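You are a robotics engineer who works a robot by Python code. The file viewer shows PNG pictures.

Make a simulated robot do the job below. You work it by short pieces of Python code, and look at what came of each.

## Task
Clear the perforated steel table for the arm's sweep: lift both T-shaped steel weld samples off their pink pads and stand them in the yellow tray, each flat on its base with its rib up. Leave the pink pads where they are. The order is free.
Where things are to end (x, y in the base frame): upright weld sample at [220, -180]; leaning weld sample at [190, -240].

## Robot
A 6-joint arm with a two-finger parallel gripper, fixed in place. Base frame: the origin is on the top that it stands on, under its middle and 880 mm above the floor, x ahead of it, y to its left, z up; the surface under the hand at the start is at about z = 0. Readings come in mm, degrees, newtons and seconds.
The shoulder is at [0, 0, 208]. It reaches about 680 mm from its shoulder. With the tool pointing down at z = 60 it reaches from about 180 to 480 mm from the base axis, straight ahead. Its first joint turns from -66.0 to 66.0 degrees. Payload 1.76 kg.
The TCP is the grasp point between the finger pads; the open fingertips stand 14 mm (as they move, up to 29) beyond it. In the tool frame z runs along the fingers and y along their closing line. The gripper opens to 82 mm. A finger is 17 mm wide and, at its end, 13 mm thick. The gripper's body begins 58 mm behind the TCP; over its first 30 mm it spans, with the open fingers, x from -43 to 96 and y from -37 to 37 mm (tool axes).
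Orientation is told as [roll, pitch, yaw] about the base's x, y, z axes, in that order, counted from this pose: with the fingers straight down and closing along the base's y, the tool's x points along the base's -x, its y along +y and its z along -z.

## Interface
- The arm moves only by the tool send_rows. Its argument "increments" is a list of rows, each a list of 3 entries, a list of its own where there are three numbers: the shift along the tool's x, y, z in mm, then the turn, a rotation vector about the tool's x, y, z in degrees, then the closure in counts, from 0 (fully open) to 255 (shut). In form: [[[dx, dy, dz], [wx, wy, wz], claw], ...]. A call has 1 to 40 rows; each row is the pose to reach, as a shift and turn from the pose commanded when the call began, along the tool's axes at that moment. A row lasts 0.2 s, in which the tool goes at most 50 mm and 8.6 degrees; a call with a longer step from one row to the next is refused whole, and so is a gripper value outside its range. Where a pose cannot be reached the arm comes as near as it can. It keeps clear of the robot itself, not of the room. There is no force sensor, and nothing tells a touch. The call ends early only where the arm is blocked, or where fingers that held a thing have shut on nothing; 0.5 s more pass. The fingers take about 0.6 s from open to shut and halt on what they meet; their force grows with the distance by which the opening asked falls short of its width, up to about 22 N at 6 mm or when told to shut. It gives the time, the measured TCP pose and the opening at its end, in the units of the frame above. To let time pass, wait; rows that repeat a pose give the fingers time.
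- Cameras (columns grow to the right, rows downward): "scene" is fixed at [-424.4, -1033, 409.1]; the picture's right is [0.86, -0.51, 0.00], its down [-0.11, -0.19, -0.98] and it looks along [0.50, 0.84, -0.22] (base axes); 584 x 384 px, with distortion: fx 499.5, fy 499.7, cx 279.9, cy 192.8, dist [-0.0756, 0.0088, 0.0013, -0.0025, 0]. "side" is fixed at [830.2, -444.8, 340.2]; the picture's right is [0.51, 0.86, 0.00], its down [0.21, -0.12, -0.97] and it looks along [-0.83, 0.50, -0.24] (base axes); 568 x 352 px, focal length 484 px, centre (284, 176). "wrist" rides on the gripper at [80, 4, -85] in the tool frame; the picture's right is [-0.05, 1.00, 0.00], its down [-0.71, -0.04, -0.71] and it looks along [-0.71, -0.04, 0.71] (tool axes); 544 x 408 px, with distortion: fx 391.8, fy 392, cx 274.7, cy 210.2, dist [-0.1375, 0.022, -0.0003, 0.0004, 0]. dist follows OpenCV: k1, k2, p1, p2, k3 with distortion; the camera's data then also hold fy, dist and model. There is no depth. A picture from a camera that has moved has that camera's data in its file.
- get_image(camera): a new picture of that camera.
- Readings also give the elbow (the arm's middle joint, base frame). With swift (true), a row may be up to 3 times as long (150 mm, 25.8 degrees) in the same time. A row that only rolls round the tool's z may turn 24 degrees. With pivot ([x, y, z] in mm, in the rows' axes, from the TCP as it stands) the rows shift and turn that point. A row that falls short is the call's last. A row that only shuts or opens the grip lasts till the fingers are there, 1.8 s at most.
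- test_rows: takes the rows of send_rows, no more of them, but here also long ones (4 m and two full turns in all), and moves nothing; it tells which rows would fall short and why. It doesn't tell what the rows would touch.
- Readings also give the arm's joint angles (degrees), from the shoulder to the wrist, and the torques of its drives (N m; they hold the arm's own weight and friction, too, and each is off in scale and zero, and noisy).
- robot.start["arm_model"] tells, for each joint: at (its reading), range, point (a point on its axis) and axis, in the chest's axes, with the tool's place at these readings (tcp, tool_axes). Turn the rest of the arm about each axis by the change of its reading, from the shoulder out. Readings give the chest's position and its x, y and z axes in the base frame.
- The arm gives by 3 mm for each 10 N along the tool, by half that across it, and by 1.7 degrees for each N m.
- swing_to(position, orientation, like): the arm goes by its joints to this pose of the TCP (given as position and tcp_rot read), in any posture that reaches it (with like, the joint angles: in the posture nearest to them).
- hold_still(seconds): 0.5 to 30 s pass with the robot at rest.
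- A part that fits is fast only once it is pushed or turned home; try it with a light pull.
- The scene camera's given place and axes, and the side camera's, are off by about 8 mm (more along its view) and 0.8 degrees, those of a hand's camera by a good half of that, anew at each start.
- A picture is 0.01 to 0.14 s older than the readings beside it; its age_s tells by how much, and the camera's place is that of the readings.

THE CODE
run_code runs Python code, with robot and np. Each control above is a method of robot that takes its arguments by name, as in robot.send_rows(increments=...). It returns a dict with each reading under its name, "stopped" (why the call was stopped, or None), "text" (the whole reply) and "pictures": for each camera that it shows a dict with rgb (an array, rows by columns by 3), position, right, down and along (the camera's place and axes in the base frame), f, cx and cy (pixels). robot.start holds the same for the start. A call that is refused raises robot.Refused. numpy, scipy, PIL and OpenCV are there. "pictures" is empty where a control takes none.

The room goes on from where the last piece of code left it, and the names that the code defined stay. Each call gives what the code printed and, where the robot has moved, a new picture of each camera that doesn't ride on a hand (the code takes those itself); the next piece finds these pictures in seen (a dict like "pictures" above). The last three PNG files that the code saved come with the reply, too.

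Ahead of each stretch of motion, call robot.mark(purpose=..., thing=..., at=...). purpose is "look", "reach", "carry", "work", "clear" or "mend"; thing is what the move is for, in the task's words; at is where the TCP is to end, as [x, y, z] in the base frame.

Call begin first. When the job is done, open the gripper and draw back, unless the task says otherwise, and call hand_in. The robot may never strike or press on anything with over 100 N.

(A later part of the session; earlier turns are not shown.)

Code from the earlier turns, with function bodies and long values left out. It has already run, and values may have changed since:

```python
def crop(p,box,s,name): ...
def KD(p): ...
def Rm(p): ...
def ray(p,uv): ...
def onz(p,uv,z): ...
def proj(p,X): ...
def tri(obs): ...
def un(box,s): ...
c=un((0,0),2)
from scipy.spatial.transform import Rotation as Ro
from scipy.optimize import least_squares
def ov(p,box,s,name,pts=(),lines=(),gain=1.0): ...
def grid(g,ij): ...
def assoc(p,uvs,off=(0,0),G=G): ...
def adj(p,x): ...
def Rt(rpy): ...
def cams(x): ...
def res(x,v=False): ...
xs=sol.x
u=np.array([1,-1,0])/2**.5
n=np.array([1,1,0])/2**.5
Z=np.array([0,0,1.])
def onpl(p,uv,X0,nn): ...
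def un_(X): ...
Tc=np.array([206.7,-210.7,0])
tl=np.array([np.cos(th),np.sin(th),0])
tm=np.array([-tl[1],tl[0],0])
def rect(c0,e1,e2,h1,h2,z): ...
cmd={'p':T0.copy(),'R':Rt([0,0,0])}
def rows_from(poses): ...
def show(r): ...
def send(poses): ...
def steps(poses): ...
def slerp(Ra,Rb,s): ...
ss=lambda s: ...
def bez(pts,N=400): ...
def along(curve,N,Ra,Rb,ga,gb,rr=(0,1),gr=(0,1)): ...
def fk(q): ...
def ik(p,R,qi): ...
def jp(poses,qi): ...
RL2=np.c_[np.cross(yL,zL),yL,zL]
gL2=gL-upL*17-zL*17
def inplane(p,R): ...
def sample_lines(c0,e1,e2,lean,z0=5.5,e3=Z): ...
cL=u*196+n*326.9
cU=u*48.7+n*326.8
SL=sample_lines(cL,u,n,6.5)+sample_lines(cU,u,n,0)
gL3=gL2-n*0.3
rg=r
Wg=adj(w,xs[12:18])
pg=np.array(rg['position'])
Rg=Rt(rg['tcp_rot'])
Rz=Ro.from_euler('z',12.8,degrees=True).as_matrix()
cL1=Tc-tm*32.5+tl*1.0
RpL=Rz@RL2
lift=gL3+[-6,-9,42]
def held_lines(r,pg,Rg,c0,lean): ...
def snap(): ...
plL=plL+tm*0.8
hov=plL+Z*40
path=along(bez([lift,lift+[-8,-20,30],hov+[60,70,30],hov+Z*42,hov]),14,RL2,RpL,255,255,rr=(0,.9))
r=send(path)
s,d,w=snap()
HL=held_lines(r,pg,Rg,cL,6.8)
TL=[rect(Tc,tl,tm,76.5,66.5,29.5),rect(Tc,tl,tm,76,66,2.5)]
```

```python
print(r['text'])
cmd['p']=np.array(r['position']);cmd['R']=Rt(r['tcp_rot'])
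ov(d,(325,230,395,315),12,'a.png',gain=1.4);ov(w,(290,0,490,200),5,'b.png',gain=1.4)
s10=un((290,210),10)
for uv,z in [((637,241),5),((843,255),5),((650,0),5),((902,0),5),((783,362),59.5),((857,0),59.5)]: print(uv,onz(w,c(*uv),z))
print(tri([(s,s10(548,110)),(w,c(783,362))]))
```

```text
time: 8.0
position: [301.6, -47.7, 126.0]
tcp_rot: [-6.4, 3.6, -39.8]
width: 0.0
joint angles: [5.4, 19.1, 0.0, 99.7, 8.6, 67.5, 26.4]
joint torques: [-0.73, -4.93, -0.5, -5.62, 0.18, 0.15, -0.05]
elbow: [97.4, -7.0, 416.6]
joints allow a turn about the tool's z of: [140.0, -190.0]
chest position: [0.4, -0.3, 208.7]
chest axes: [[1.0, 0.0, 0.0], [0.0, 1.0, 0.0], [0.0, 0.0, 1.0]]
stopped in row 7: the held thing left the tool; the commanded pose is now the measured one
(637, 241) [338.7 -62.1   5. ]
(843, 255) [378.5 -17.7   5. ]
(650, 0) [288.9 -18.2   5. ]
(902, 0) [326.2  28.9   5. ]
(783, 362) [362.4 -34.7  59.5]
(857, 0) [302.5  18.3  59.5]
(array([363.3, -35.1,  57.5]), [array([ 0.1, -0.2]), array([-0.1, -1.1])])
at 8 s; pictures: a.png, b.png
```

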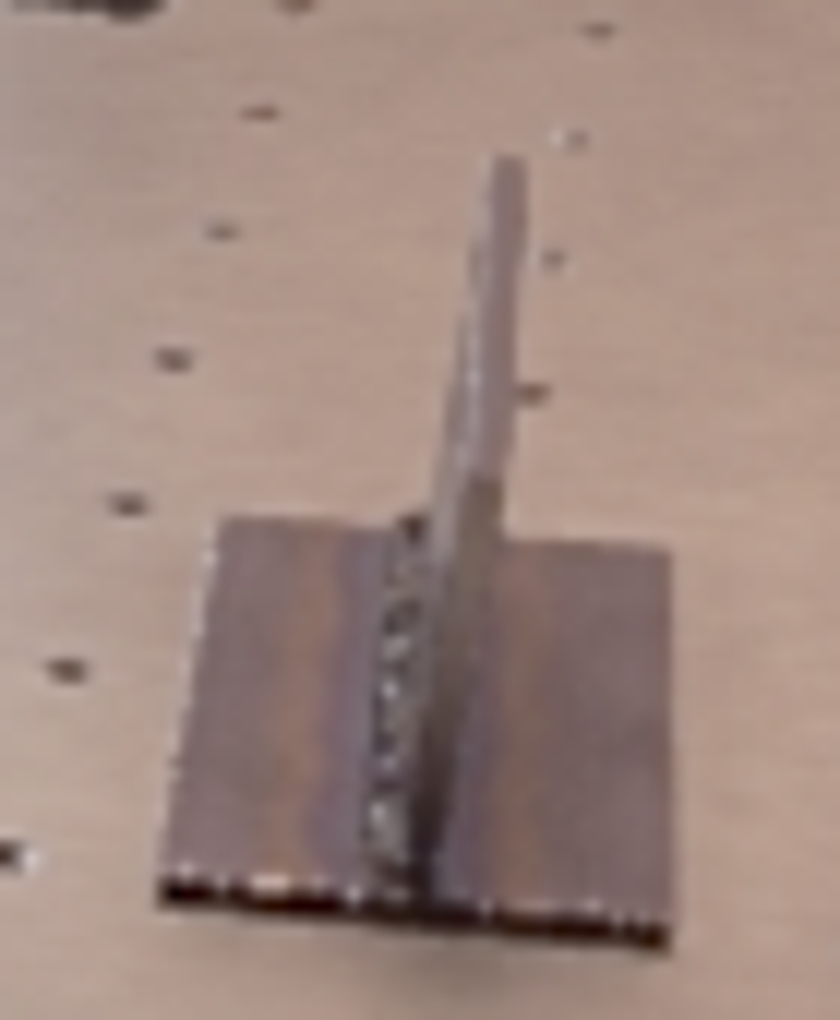

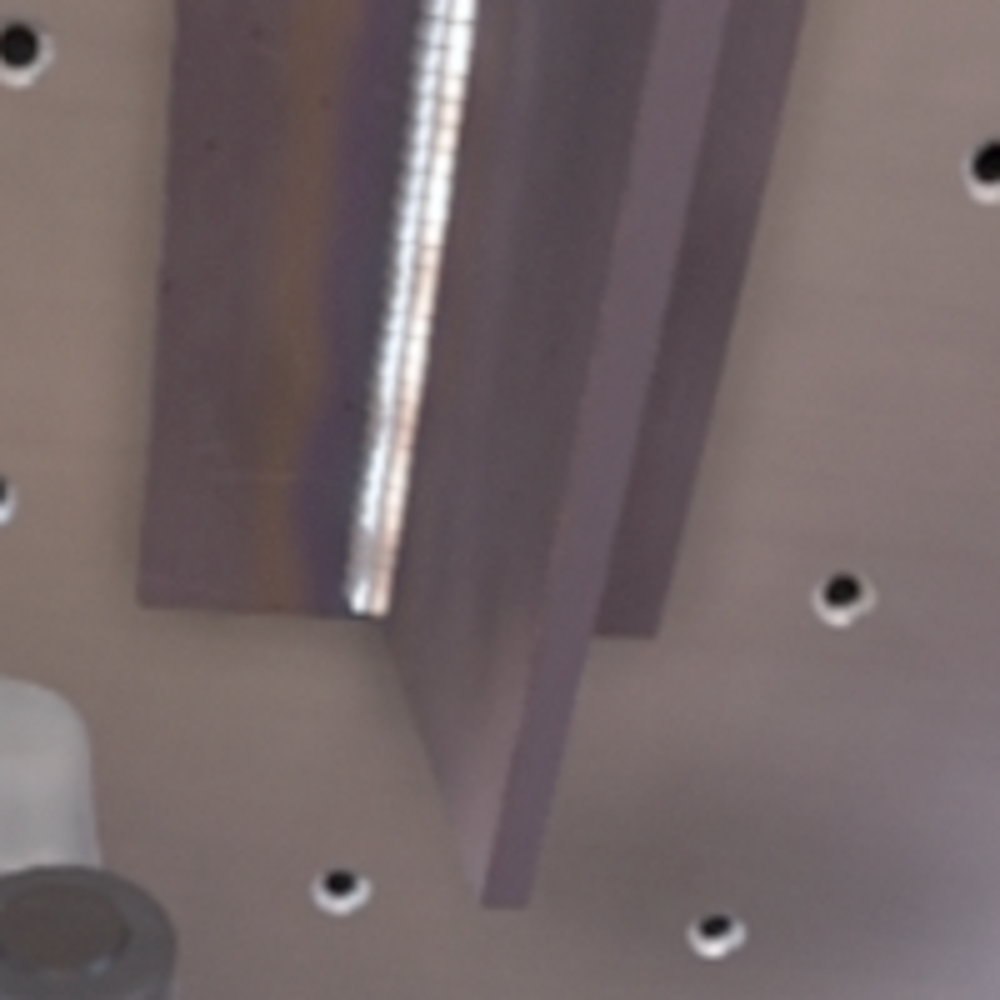

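```python
e12=un((325,230),12);w5=un((290,0),5)
obs=[(d,e12(158,880),'b',1,-1),(d,e12(673,920),'b',1,1),(d,e12(218,516),'b',-1,-1),(d,e12(673,548),'b',-1,1),(d,e12(509,157),'t',-1,0),(d,e12(484,478),'t',1,0),
(w,w5(138,605),'b',1,-1),(w,w5(657,638),'b',1,1),(w,w5(505,908),'t',1,0),(s,s10(548,110),'t',1,0),(s,s10(172,92),'t',-1,0)]
def mp(x,k,s1,s2):
    e1=np.array([np.cos(np.radians(x[2])),np.sin(np.radians(x[2])),0]);e2=np.cross(Z,e1);c0=np.array([x[0],x[1],0])
    return c0+e1*50*s1+(e2*30*s2+Z*5 if k=='b' else e2*x[3]+Z*x[4])
so=least_squares(lambda x:np.concatenate([proj(p,mp(x,k,s1,s2))[0]-uv for p,uv,k,s1,s2 in obs]),[321,-7,-41.5,6,59]);xf=so.x;print(np.round(xf,2).tolist(),so.fun)
cF=np.array([xf[0],xf[1],0]);RF=Rt([-6.8,0,xf[2]]);upF=-RF[:,2];uF=-RF[:,0];nF=np.cross(Z,uF)
gF=cF+Z*5+upF*39
print(gF)
p0=cmd['p']
path=along(bez([p0,gF+upF*84,gF+upF*75,gF+upF*55,gF]),11,cmd['R'],RF,130,130,rr=(0,.5))
steps(path);jp(path,r['joint angles']);print([np.round(RF.T@(q[0]-gF),0).tolist() for q in path]);print(robot.test_rows(increments=rows_from(path))['text'])
# where the shut finger tips stand beyond the TCP
ov(d,(300,170,370,245),12,'a.png',pts=[p0+cmd['R'][:,2]*k for k in (0,10,20,25,30)],gain=1.5)
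```

```text
[321.21, -7.28, -41.58, 6.68, 58.23] [ 0.1 -0.5  0.8 -0.1 -0.2 -0.5  0.1 -0.3  0.1 -0.3  0.9 -0.2 -0.2  0.4
 -0.2  0.3 -0.3 -0.5  0.2 -0.4  0.1 -0.5]
[324.3  -3.8  43.7]
[ 3.   8.1 12.1 15.  16.3 17.1 16.7 15.  12.1  8.1  3. ] [0.2 0.5 0.8 1.  1.1 0.5 0.  0.  0.  0.  0. ]
[303.1 -45.1 126. ] [  4.9  18.8   0.  100.2   8.5  67.2  27.1] 0.0 130
[307.1 -38.1 126.1] [ 3.4 19.3  0.  99.5  8.9 67.2 28.5] 0.0 130
[313.1 -27.5 125.7] [ 1.2 20.2 -0.  98.3  9.4 67.1 30.6] 0.0 130
[320.4 -14.6 123.7] [-1.4 21.6  0.  96.8 10.1 66.9 33.1] 0.0 130
[327.1  -2.5 115.2] [-3.9 23.5  0.  96.  10.6 65.2 35.8] 0.0 130
[328.2   0.3  98.3] [-4.4 25.4  0.  97.5 10.  61.7 37.4] 0.0 130
[327.2  -0.5  81.7] [-4.2 27.1  0.  99.1  9.1 58.4 38.2] 0.0 130
[326.1  -1.8  66.8] [ -3.9  28.8   0.  100.4   8.4  55.4  38.7] 0.0 130
[325.1  -2.8  54.7] [ -3.6  30.3   0.  101.3   8.   53.   39. ] 0.0 130
[324.5  -3.6  46.7] [ -3.5  31.3   0.  101.8   7.7  51.5  39.2] 0.0 130
[324.3  -3.8  43.7] [ -3.4  31.7   0.  102.    7.6  50.9  39.3] 0.0 130
[[-12.0, -54.0, -76.0], [-10.0, -47.0, -77.0], [-7.0, -35.0, -78.0], [-4.0, -20.0, -78.0], [-1.0, -6.0, -71.0], [-0.0, -1.0, -55.0], [-0.0, -0.0, -38.0], [-0.0, -0.0, -23.0], [-0.0, -0.0, -11.0], [-0.0, -0.0, -3.0], [0.0, 0.0, 0.0]]
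every row is in reach
at 8 s; pictures: scene, side, a.png
```

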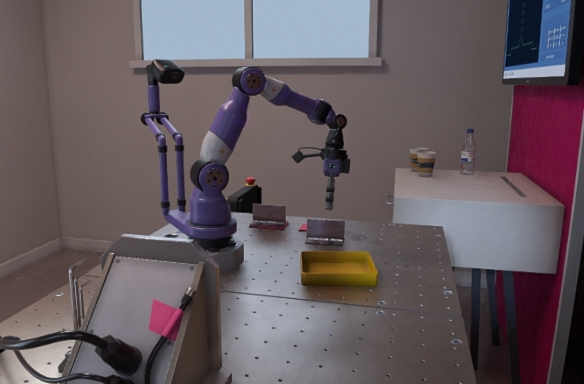

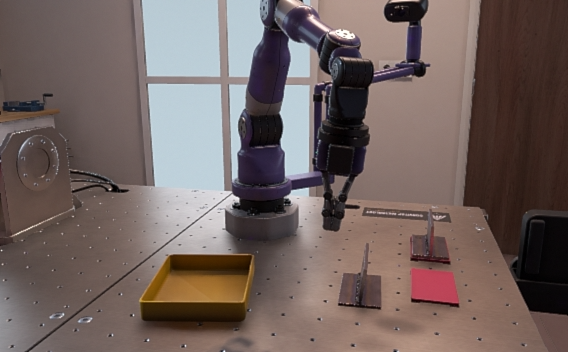

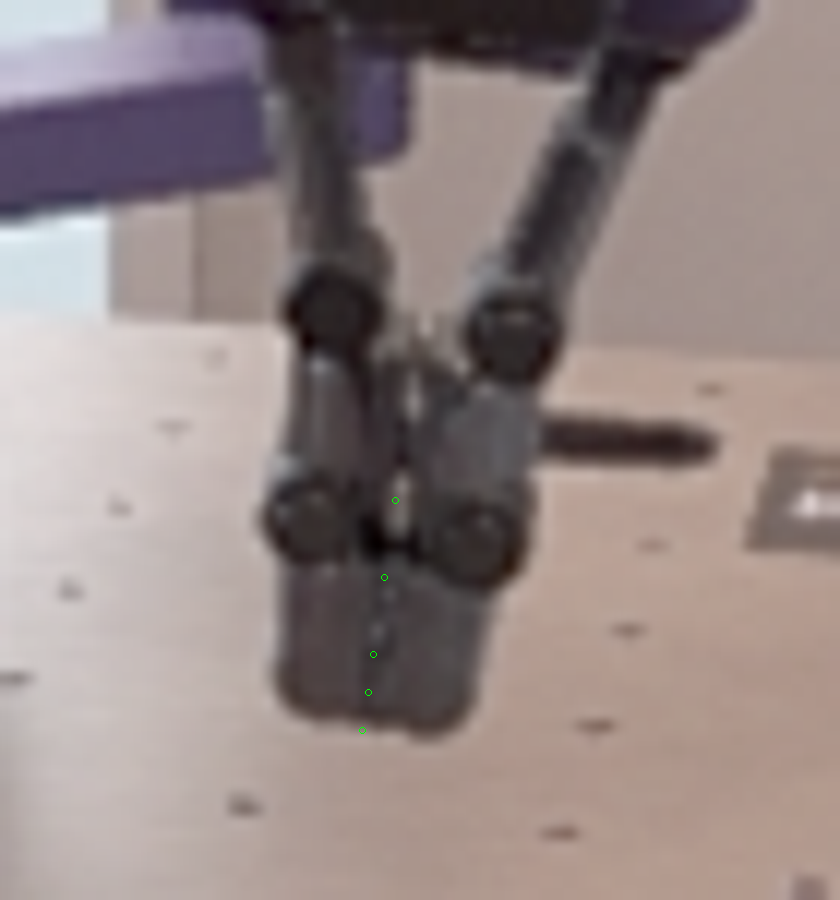

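```python
def send(poses):
    r=robot.send_rows(increments=rows_from(poses))
    if r['stopped']: cmd['p']=np.array(r['position']);cmd['R']=Rt(r['tcp_rot'])
    else: cmd['p']=poses[-1][0].copy();cmd['R']=poses[-1][1].copy()
    show(r);return r
robot.mark(purpose='mend',thing='leaning weld sample',at=gF.tolist())
r=send(path+[(gF,RF,255)]);rg=r
s,d,w=snap();Wg=w;FL=sample_lines(cF,uF,nF,7,z0=0)
ov(w,(0,0,544,408),2,'a.png',lines=FL[:2]);ov(s,(280,170,380,255),9,'b.png',lines=FL[:1],gain=1.4);ov(d,(310,200,410,320),8,'c.png',lines=FL[:1],gain=1.4)
```

```text
{'stopped': None, 'time': 11.3, 'position': [327.1, -4.3, 44.7], 'tcp_rot': [-6.8, 0.0, -41.6], 'width': 5.2, 'joint angles': [-3.4, 32.1, 0.0, 101.0, 7.7, 51.5, 39.2], 'joint torques': [-0.61, -5.44, -0.49, -4.54, 0.23, 0.09, -0.04]}
at 11 s; pictures: scene, side, a.png, b.png, c.png
```

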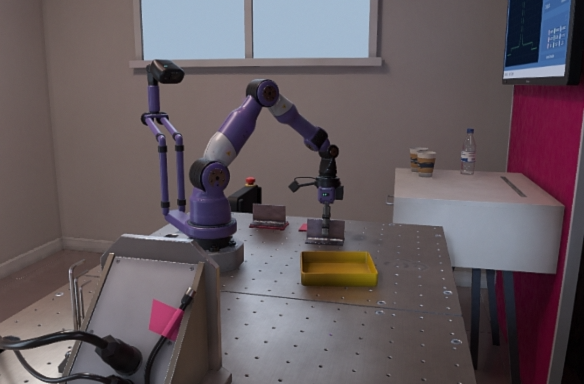

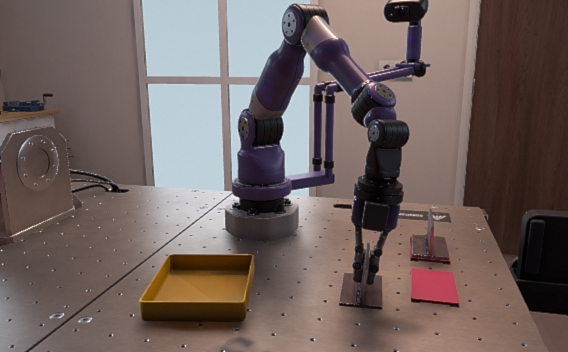

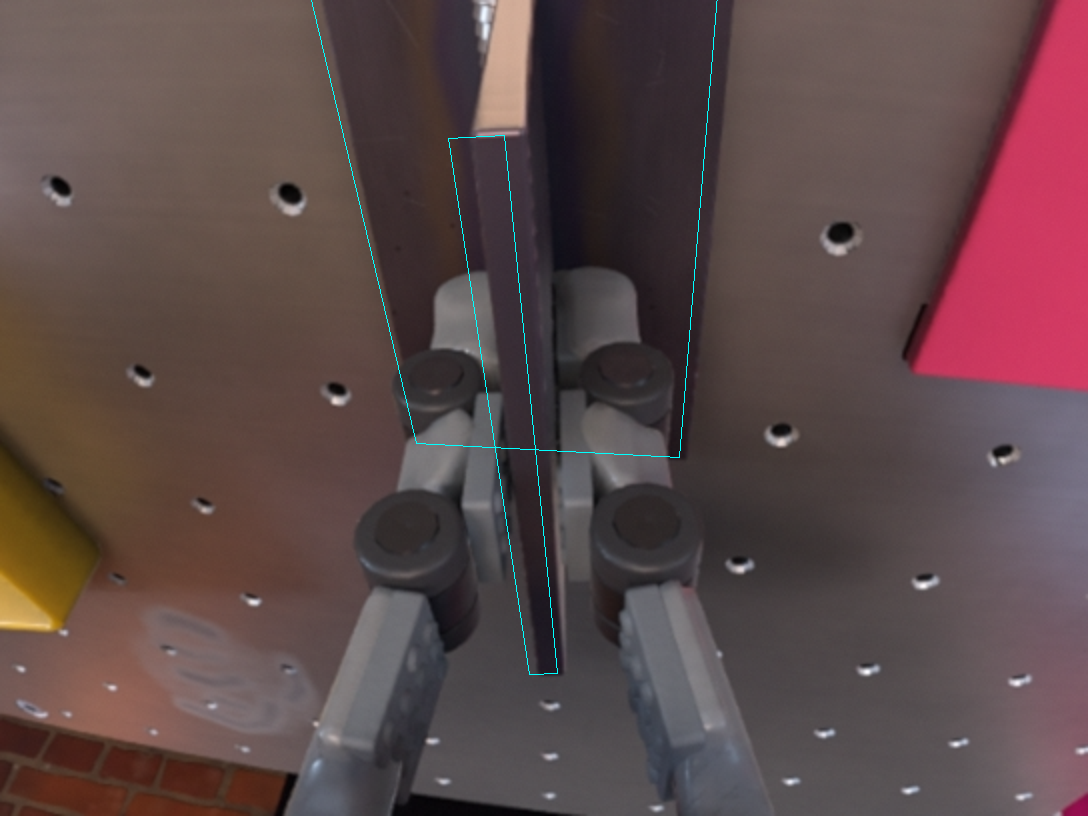

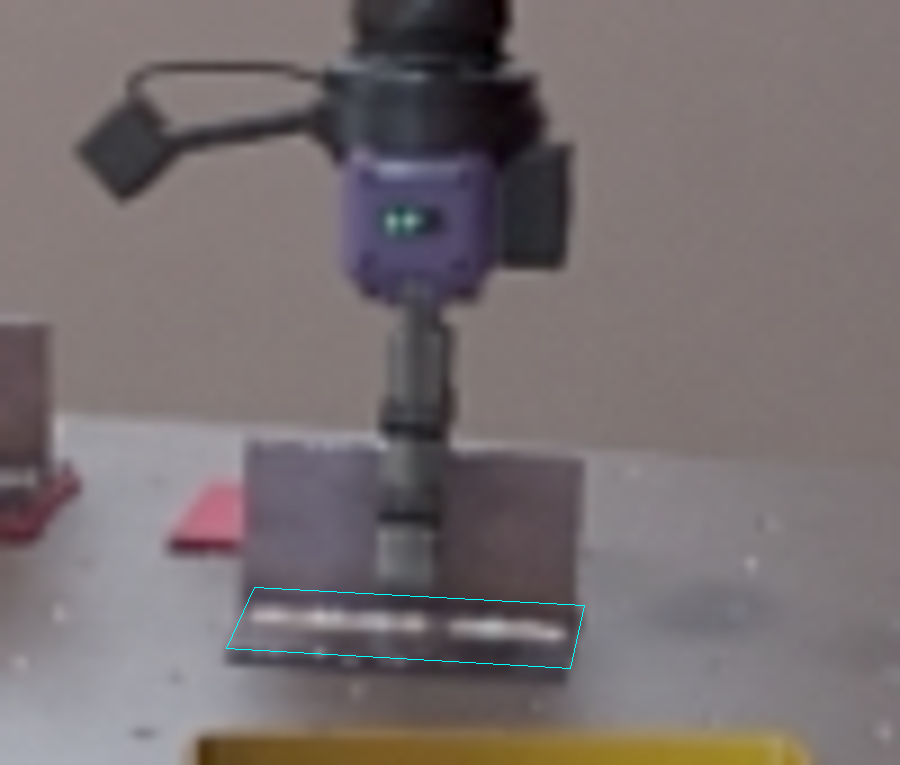

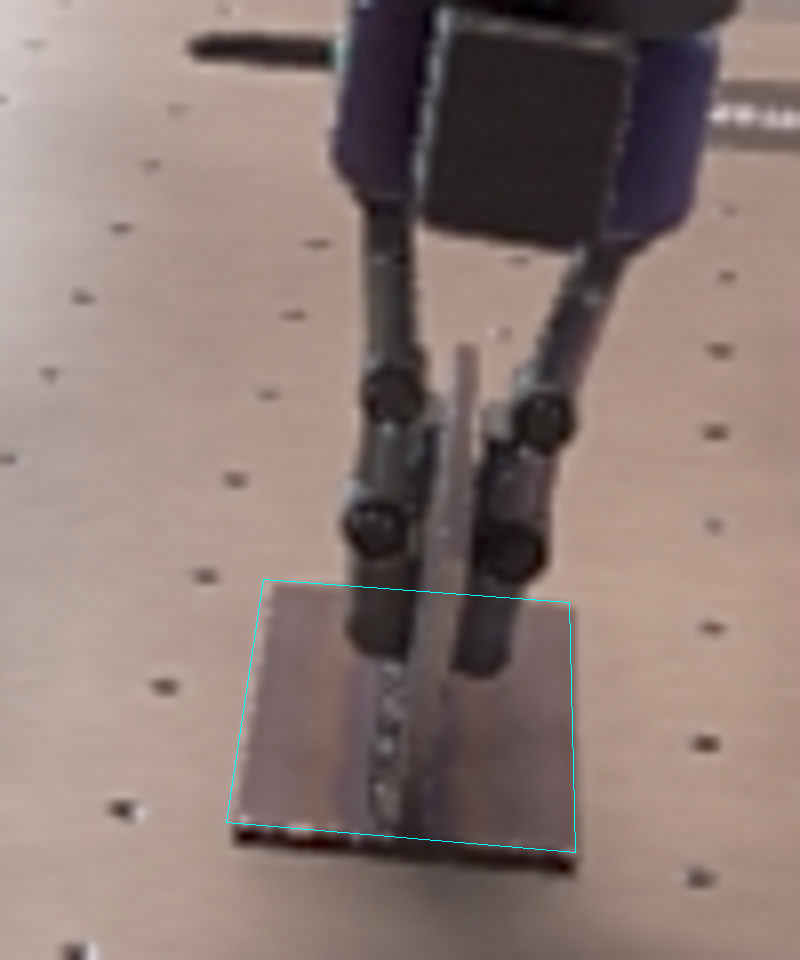

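```python
cmd['p']=np.array([326.4,-4.0,44.4]);gF2=cmd['p'].copy();cF2=cF+nF*1.2
pg=np.array(rg['position']);Rg=Rt(rg['tcp_rot'])
Rz=Ro.from_euler('z',-32.2+41.8,degrees=True).as_matrix()
plL=cL1+Rz@(gF2-cF2)+Z*2.5;RpL=Rz@RF;hov=plL+Z*40
path=along(bez([gF2,gF2+Z*50,gF2+[-10,-18,58],hov+[60,105,12],hov+[8,14,14],hov]),22,RF,RpL,255,255,rr=(0.05,.8))
steps(path);print([np.round([(q[0]-Tc)@tm,q[0][2]-gF2[2]]).tolist() for q in path]);tr=robot.test_rows(increments=rows_from(path+[(plL,RpL,255)]))['text'];print(tr)
assert 'every row' in tr
robot.mark(purpose='carry',thing='leaning weld sample',at=plL.tolist())
r=send(path);print(hov)
def held_lines(r,pg,Rg,c0,e1,lean,z0):
    p=np.array(r['position']);dR=Rt(r['tcp_rot'])@Rg.T
    return sample_lines(p+dR@(c0-pg),dR@e1,dR@np.cross(Z,e1),lean,z0=z0,e3=dR@Z)
s,d,w=snap();HL=held_lines(r,pg,Rg,cF2,uF,7,0)
print([np.array([(q-Tc)@tl,(q-Tc)@tm,q[2]]) for q in HL[0][:4]])
ov(w,(0,0,544,408),2,'a.png',lines=HL[:2]+TL);ov(s,(290,210,390,295),10,'b.png',lines=HL[:2],gain=1.4);ov(d,(125,200,275,335),7,'c.png',lines=HL[:2]+TL[:1],gain=1.4)
```

```text
[ 1.8  5.1  8.1 10.8 13.1 15.1 16.8 18.2 19.2 19.9 20.2 20.2 19.9 19.2
 18.2 16.9 15.2 13.2 10.8  8.1  5.1  1.8] [0.  0.  0.  0.5 0.6 0.7 0.7 0.8 0.8 0.9 0.9 0.9 0.9 0.8 0.8 0.5 0.  0.
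 0.  0.  0.  0. ]
[[239.0, 2.0], [238.0, 7.0], [238.0, 15.0], [234.0, 25.0], [226.0, 35.0], [212.0, 42.0], [196.0, 47.0], [178.0, 50.0], [159.0, 52.0], [139.0, 53.0], [119.0, 54.0], [99.0, 54.0], [79.0, 54.0], [60.0, 54.0], [42.0, 53.0], [25.0, 52.0], [10.0, 51.0], [-3.0, 49.0], [-14.0, 48.0], [-22.0, 46.0], [-26.0, 44.0], [-28.0, 43.0]]
every row is in reach
{'stopped': None, 'time': 16.1, 'position': [192.8, -236.3, 86.9], 'tcp_rot': [-7.0, -0.2, -32.1], 'width': 5.2, 'joint angles': [44.8, 17.0, 0.0, 112.9, 10.0, 47.9, -20.3], 'joint torques': [-0.32, -5.55, -0.48, -5.92, 0.28, -0.1, 0.02]}
[ 194.2 -235.6   86.9]
[array([49.5, -4.1, 47.3]), array([ 49.7, -64.1,  47.5]), array([-50.3, -64.3,  47.1]), array([-50.5,  -4.3,  46.9])]
at 16 s; pictures: scene, side, a.png, b.png, c.png
```

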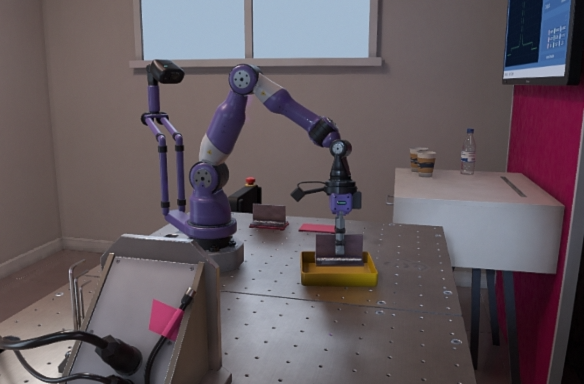

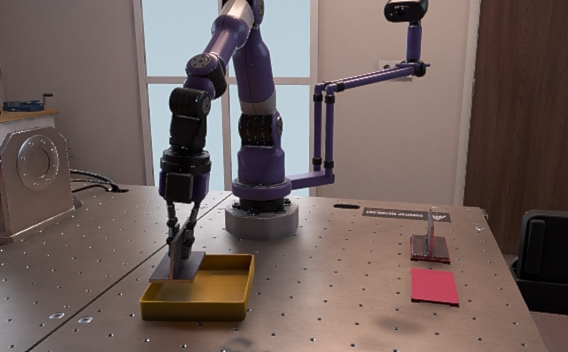

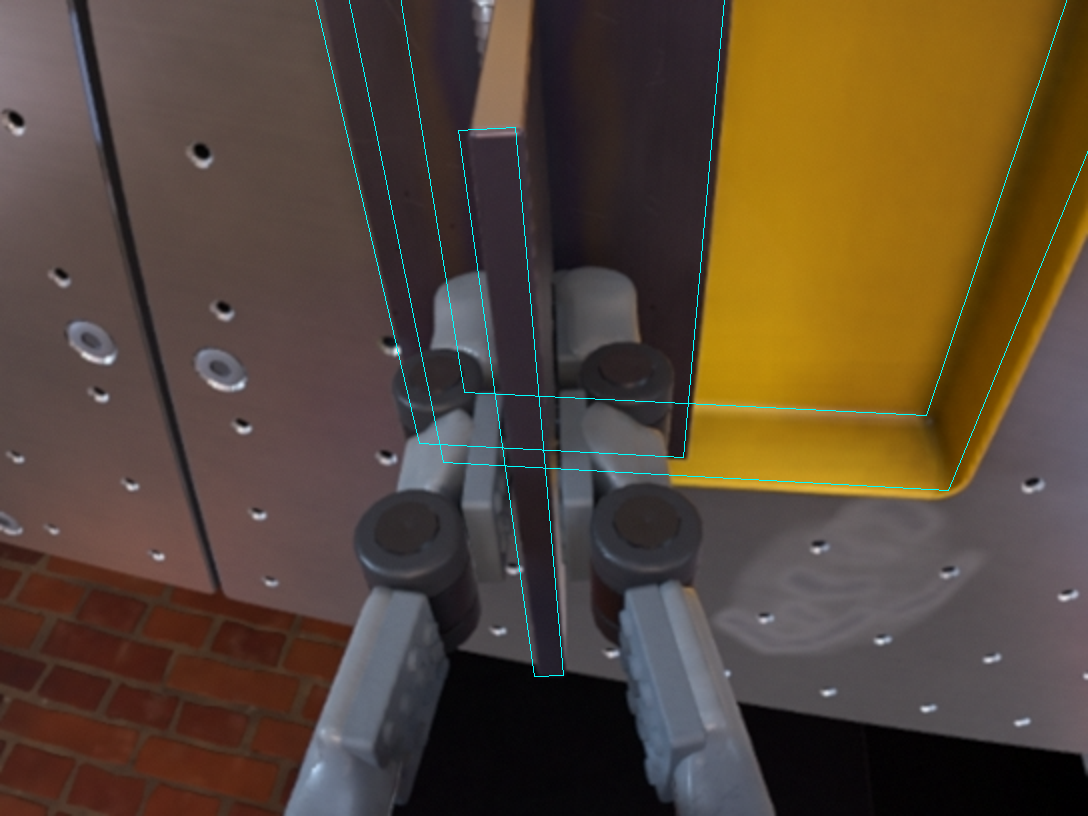

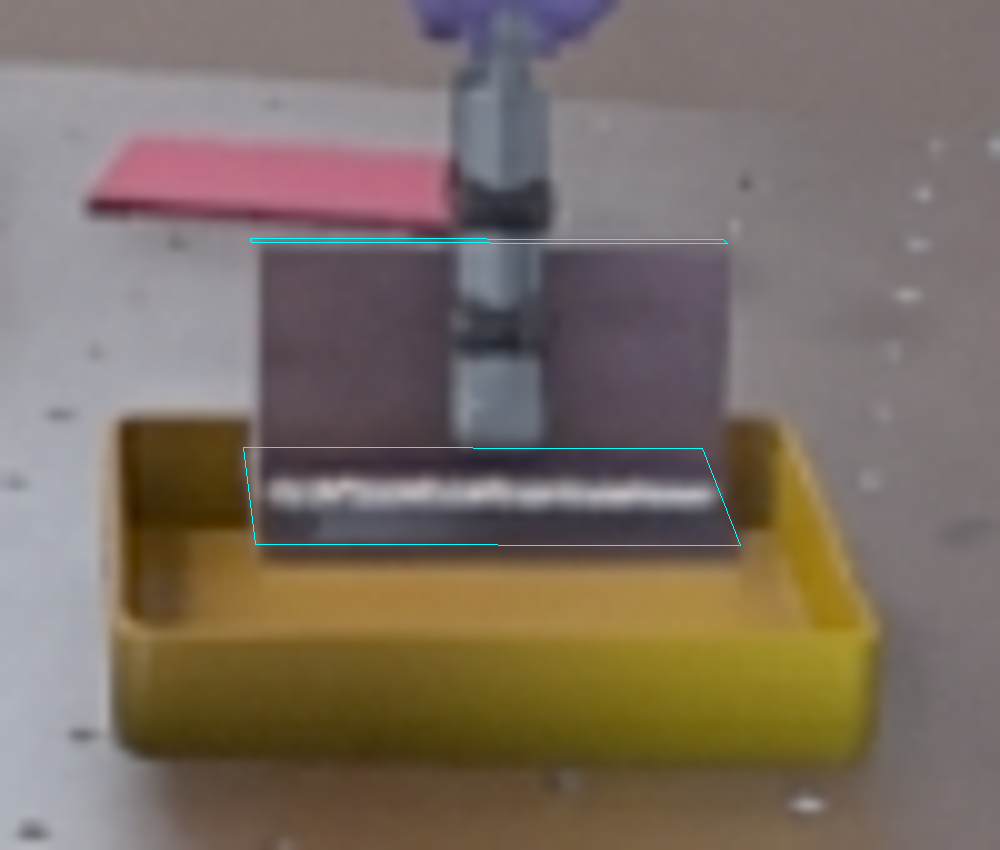

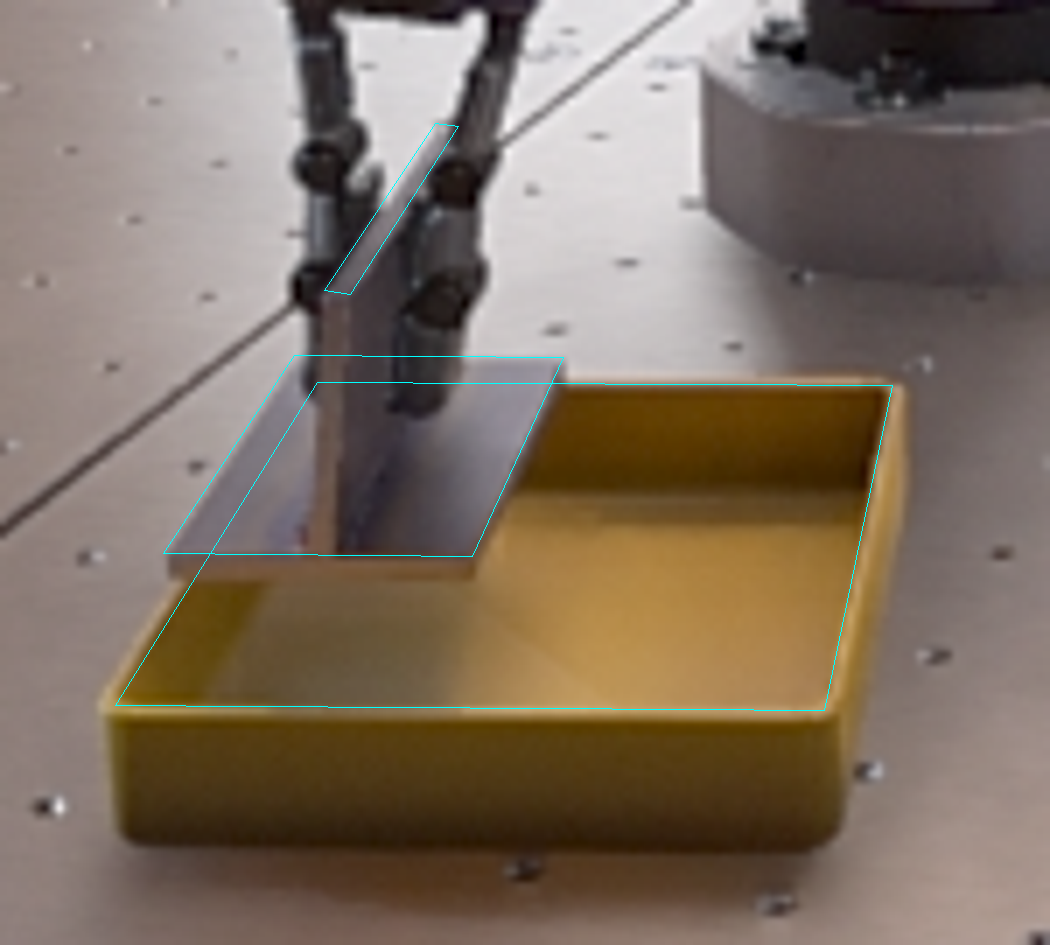

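```python
plL2=plL+tm*1.7-Z*0.5
path=along(bez([hov,hov+tm*1.7-Z*3,hov+tm*1.7-Z*10,plL2]),8,RpL,RpL,255,255)
r=send(path);print(plL2)
s,d,w=snap();HL=held_lines(r,pg,Rg,cF2,uF,7,0)
print([np.array([(q-Tc)@tl,(q-Tc)@tm,q[2]]) for q in HL[0][:4]])
ov(w,(0,0,544,408),2,'a.png',lines=HL[:2]);ov(s,(290,210,390,295),10,'b.png',lines=HL[1:2],gain=1.4);ov(d,(125,200,275,335),7,'c.png',lines=HL[:2]+TL[:1],gain=1.4)
```

```text
{'stopped': None, 'time': 17.9, 'position': [196.0, -234.4, 48.7], 'tcp_rot': [-7.0, -0.1, -32.1], 'width': 5.2, 'joint angles': [44.4, 23.0, 0.0, 115.0, 8.8, 40.0, -18.0], 'joint torques': [-0.49, -4.78, -0.54, -3.95, 0.18, -0.41, 0.04]}
[ 195.1 -234.2   46.4]
[array([51.2, -0.7,  9. ]), array([ 51.3, -60.7,   9.2]), array([-48.7, -60.9,   9. ]), array([-48.8,  -0.9,   8.8])]
at 18 s; pictures: scene, side, a.png, b.png, c.png
```

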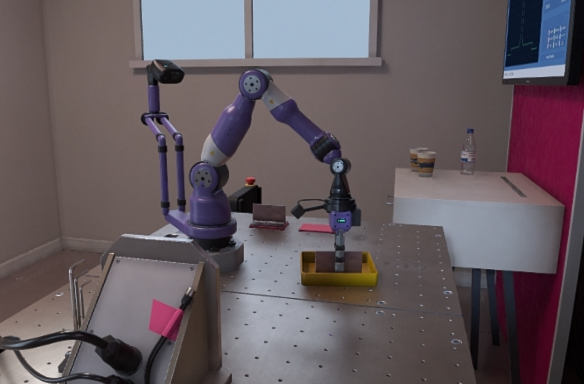

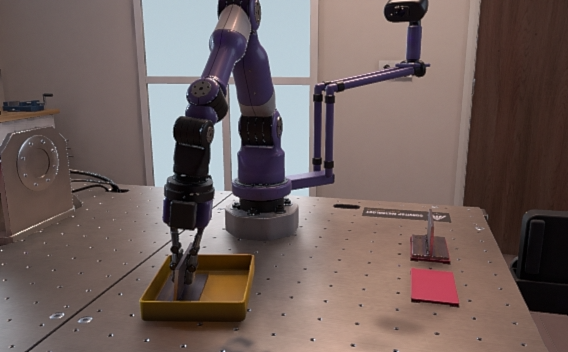

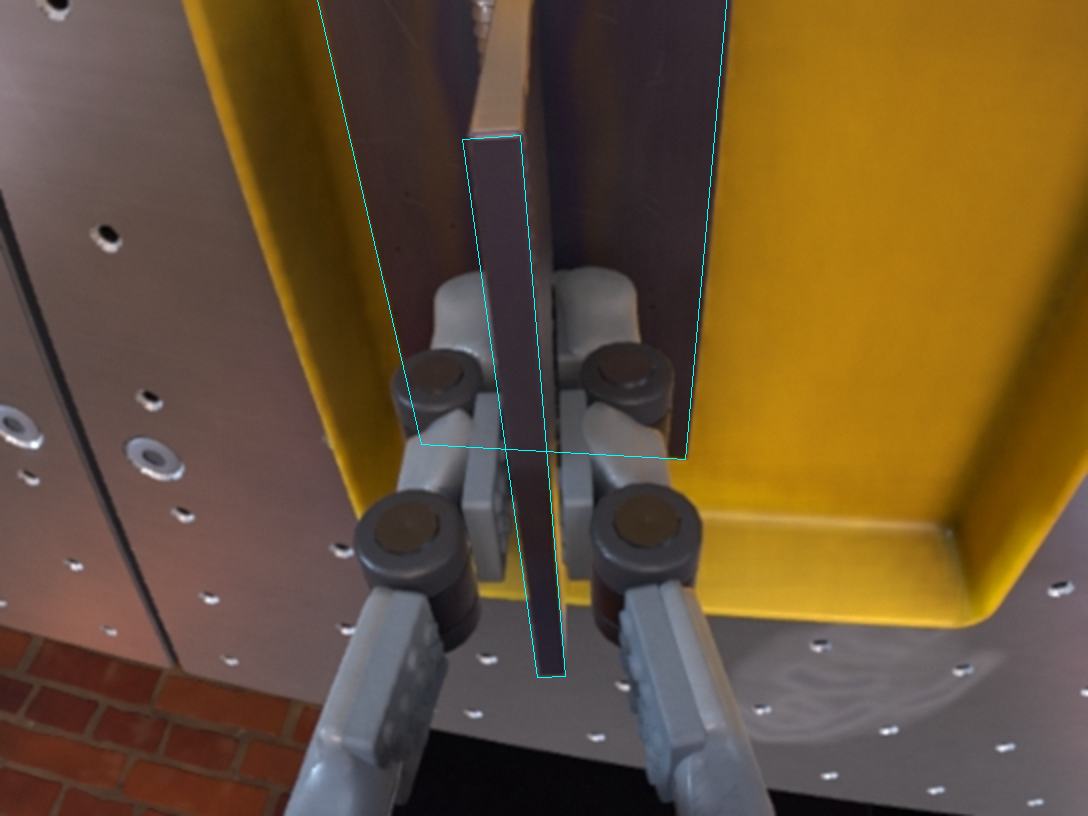

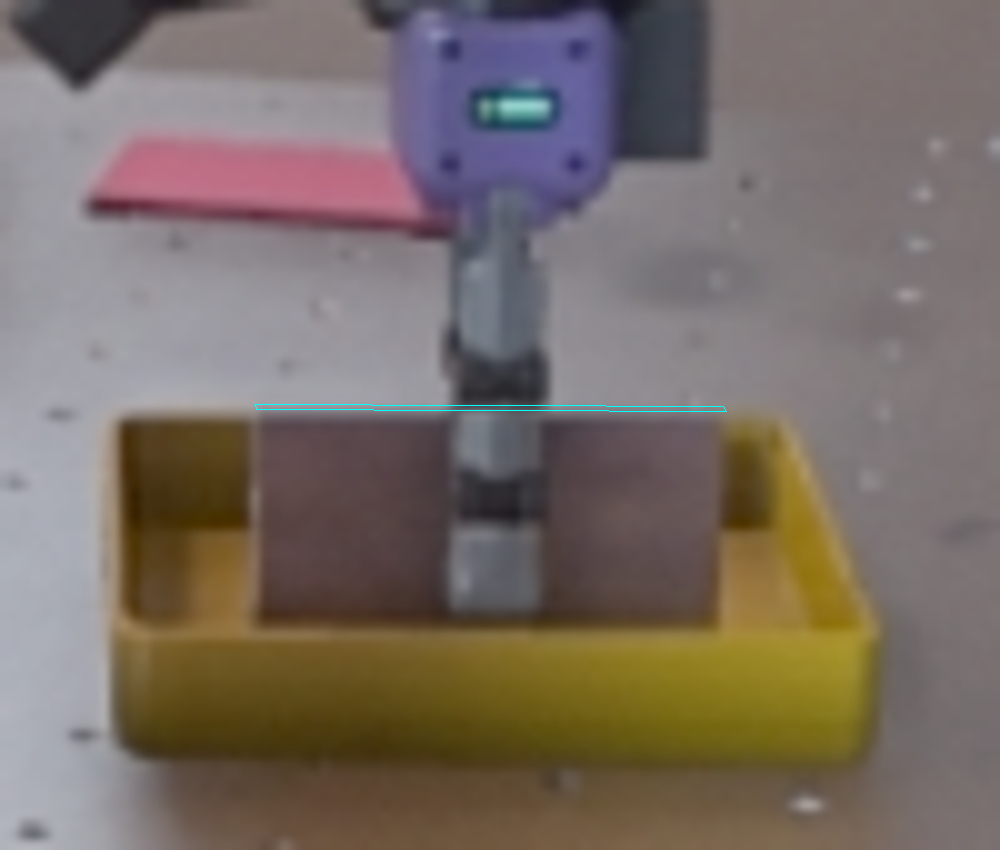

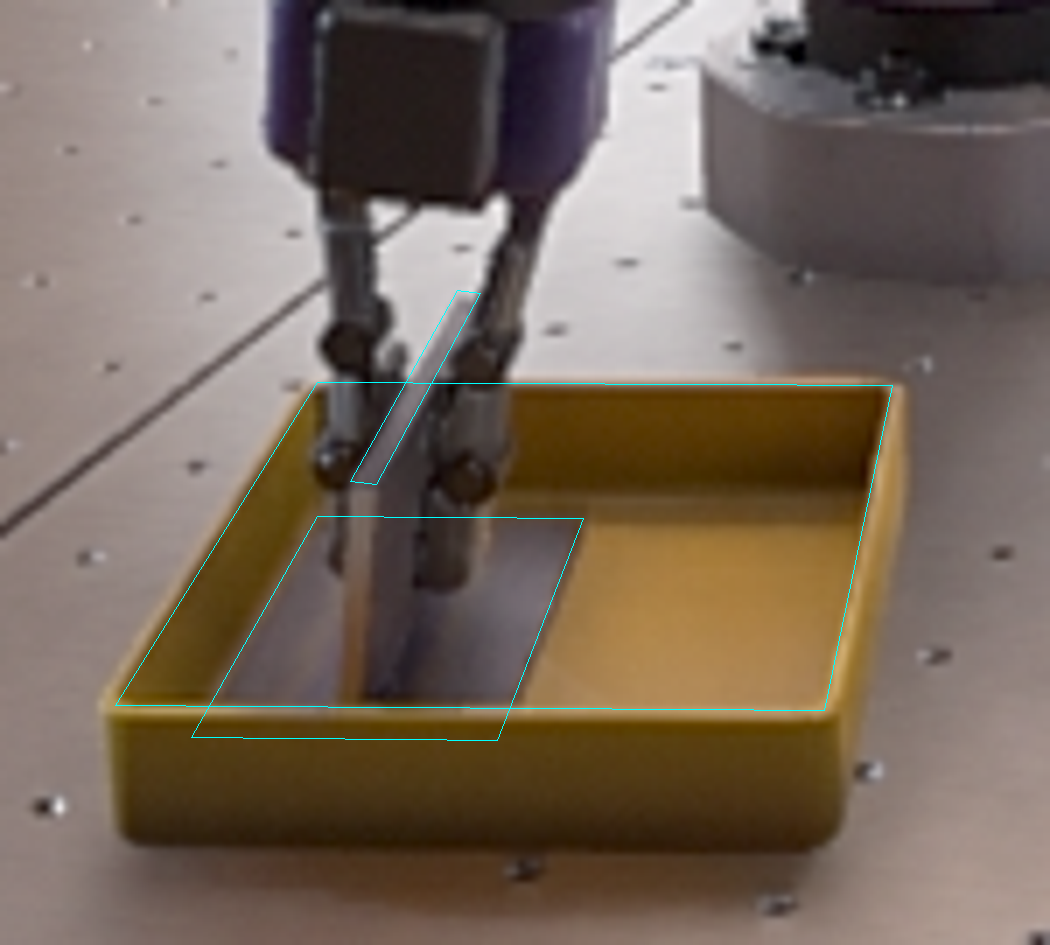

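```python
upP=-RpL[:,2];out=plL2+upP*60
robot.mark(purpose='clear',thing='leaning weld sample',at=out.tolist())
r=send([(plL2,RpL,170)]+along(bez([plL2,out]),4,RpL,RpL,170,170))
assert not r['stopped']
RU=Rt([0,0,-45]);gU=cU+Z*(10.3+39);preU=gU+Z*58
path=along(bez([out,out+[15,40,35],preU+[0,-70,35],preU+Z*35,preU]),15,RpL,RU,170,130,rr=(0,.8),gr=(.1,.6))
steps(path);jp(path,r['joint angles']);tr=robot.test_rows(increments=rows_from(path+[(gU,RU,130)]))['text'];print(tr)
assert 'every row' in tr
robot.mark(purpose='reach',thing='upright weld sample',at=gU.tolist())
r=send(path);print(preU)
s,d,w=snap();UL=sample_lines(cU,u,n,0)
ov(w,(0,0,544,408),2,'a.png',lines=UL[:2]);ov(d,(380,150,490,290),7,'b.png',lines=UL[:2],gain=1.4);ov(d,(125,200,275,335),7,'c.png',lines=HL[:2]+TL[:1],gain=1.4)
```

```text
{'stopped': None, 'time': 19.7, 'position': [198.5, -226.0, 106.5], 'tcp_rot': [-7.0, -0.2, -32.1], 'width': 26.7, 'joint angles': [42.7, 14.0, 0.0, 112.1, 11.0, 51.9, -19.4], 'joint torques': [-0.52, -4.47, -0.49, -5.33, 0.27, -0.04, -0.01]}
[ 5.7 15.9 24.7 31.8 37.4 41.3 43.7 44.5 43.7 41.3 37.4 31.8 24.6 15.5
  5.7] [0.2 0.7 1.  1.3 1.5 1.7 1.8 1.8 1.8 1.7 1.1 0.  0.  0.  0. ]
[ 200.3 -223.7  109.1] [ 42.   13.4  -0.  112.1  11.   52.8 -18.7] 0.0 170
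[ 204.1 -209.3  114.9] [ 39.6  11.2  -0.  113.5  10.8  54.  -15.7] 0.0 170
[ 209.2 -185.9  120.6] [ 35.6   8.1  -0.  115.9  10.4  55.3 -10.5] 0.0 169
[ 215.3 -155.1  125.6] [ 30.    4.7  -0.  118.8   9.6  56.5  -3.2] 0.0 163
[ 222.  -118.5  129.8] [ 22.9   1.5  -0.  121.4   8.5  57.8   6.2] 0.0 157
[229. -78. 133.] [ 14.4  -0.9  -0.  123.    6.9  59.   17.4] 0.0 149
[236.  -34.9 135.5] [  5.2  -1.8  -0.  123.3   5.1  59.8  29.7] 0.0 141
[242.8   9.  137. ] [ -4.2  -1.   -0.  122.1   3.3  60.3  42.3] 0.0 134
[249.1  52.3 137.5] [-12.9   1.4  -0.  119.3   1.7  60.4  53.9] 0.0 130
[254.7  93.2 137. ] [-20.4   4.9  -0.  115.3   0.5  60.2  64. ] 0.0 130
[259.3 130.2 135. ] [-26.7   9.1  -0.  110.6   0.   60.3  71.7] 0.0 130
[262.8 161.6 131.1] [-31.6  13.7  -0.  105.6   0.   60.7  76.6] 0.0 130
[264.9 185.  124.1] [-35.   17.7  -0.  101.8   0.   60.5  80. ] 0.0 130
[265.5 195.8 112.9] [-36.5  20.4  -0.  100.8   0.   58.8  81.5] 0.0 130
[265.5 196.6 107.3] [-36.6  21.1  -0.  101.2   0.   57.7  81.6] 0.0 130
every row is in reach
{'stopped': None, 'time': 23.1, 'position': [265.6, 196.0, 107.5], 'tcp_rot': [-0.1, 0.1, -44.9], 'width': 39.8, 'joint angles': [-36.4, 21.2, 0.0, 100.8, -0.1, 58.2, 81.5], 'joint torques': [-0.21, -5.58, -0.52, -4.92, -0.02, -0.09, 0.03]}
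[265.5 196.6 107.3]
at 23 s; pictures: scene, side, a.png, b.png, c.png
```

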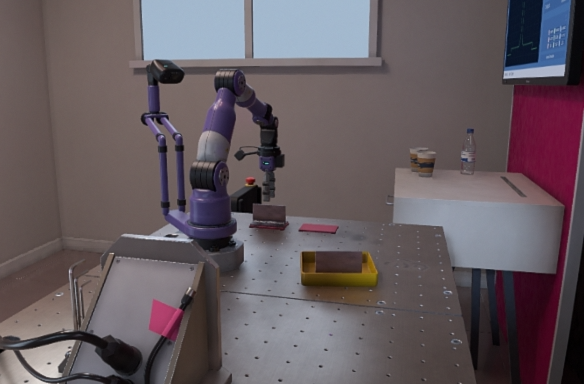

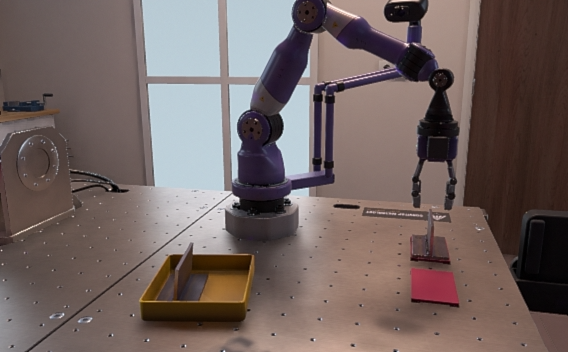

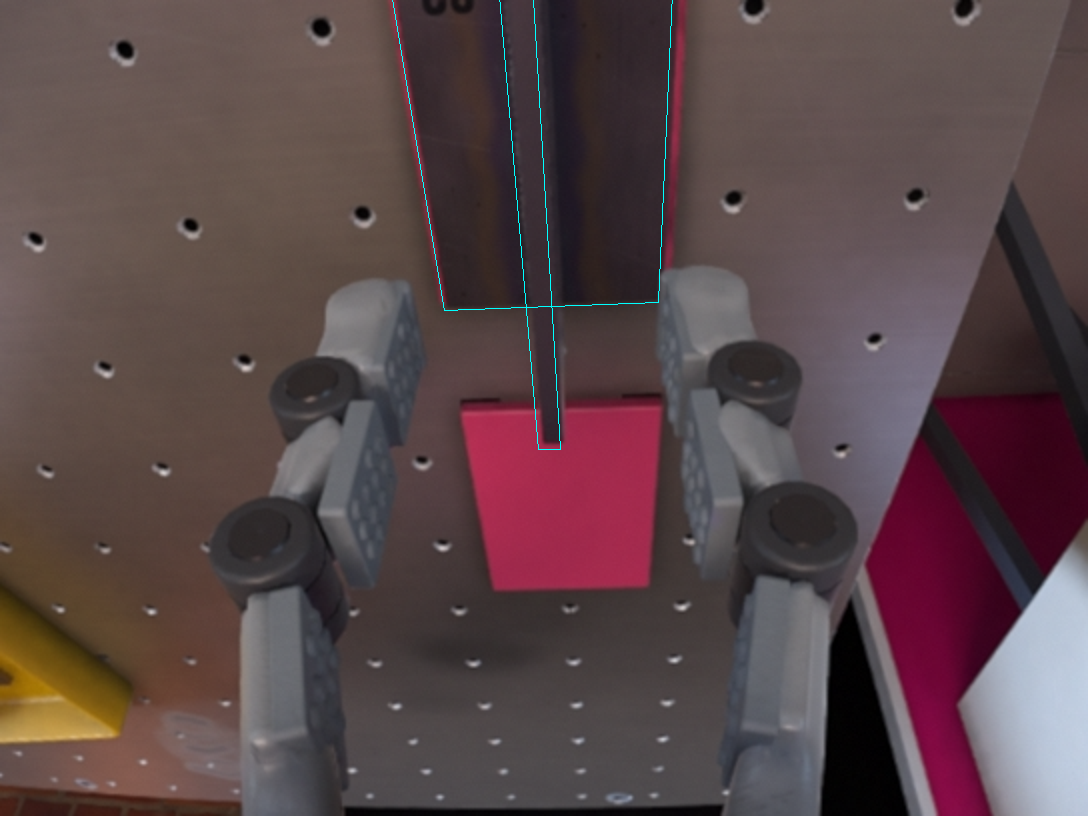

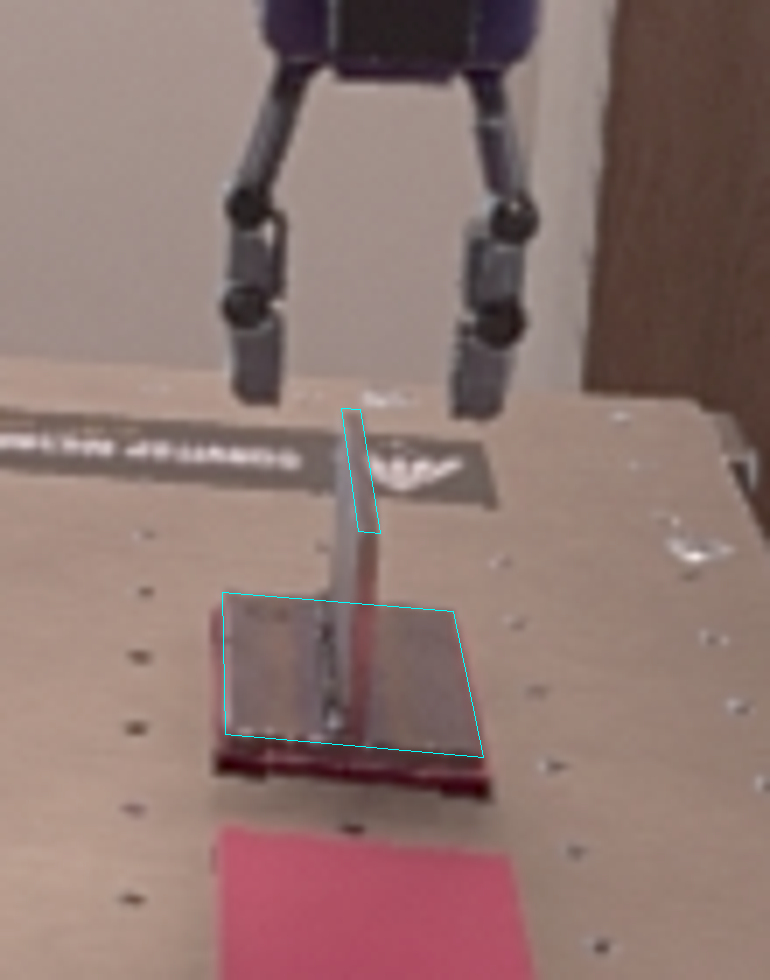

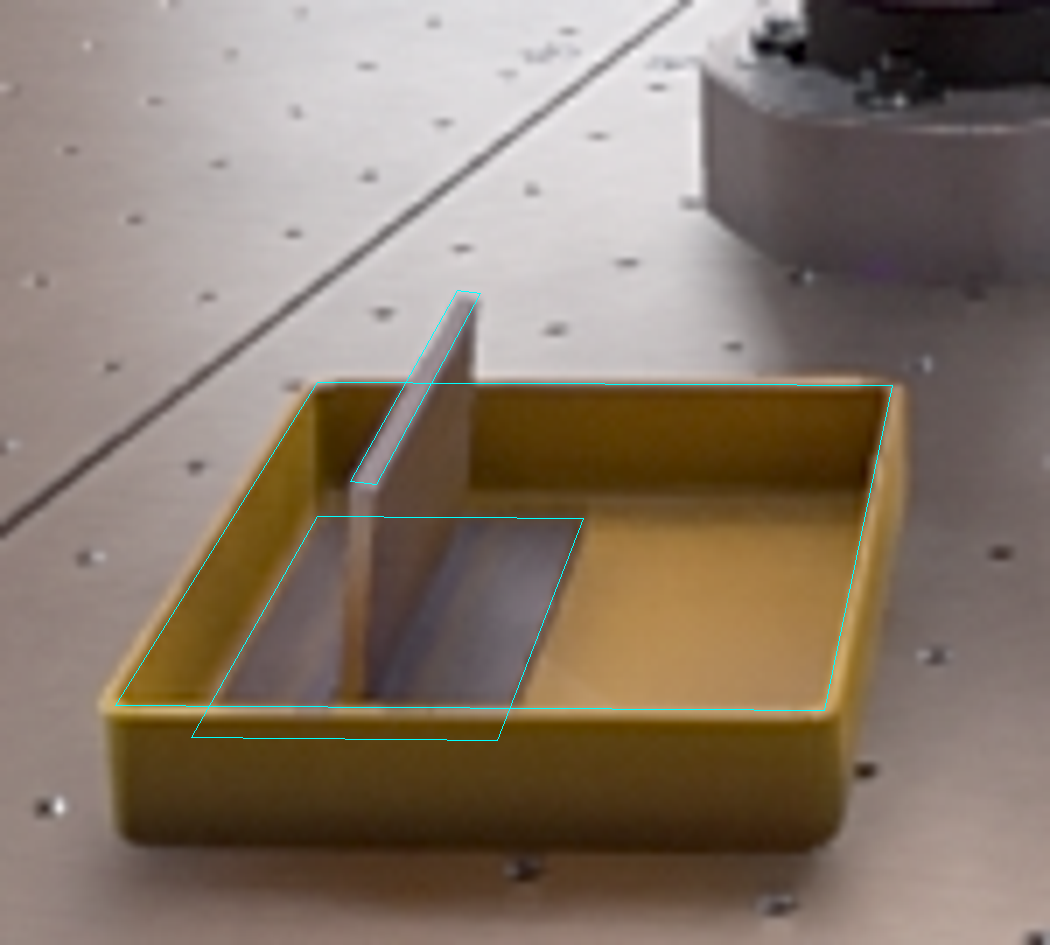

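```python
gU2=gU+n*1.0-u*0.8
r=send(along(bez([preU,gU2]),5,RU,RU,130,170)+[(gU2,RU,255)]);rg=r;print(gU2)
s,d,w=snap()
ov(w,(0,0,544,408),2,'a.png',lines=UL[:2]);ov(d,(380,150,490,290),7,'b.png',lines=UL[:1],gain=1.4);ov(s,(220,160,320,245),9,'c.png',lines=UL[:1],gain=1.4)
```

```text
{'stopped': None, 'time': 25.2, 'position': [265.7, 198.0, 48.3], 'tcp_rot': [-0.2, 0.1, -44.9], 'width': 5.1, 'joint angles': [-36.5, 29.2, 0.0, 104.2, -0.1, 46.8, 81.5], 'joint torques': [-0.62, -5.26, -0.43, -5.14, 0.08, -0.03, 0.01]}
[265.7 197.9  49.3]
at 25 s; pictures: scene, side, a.png, b.png, c.png
```

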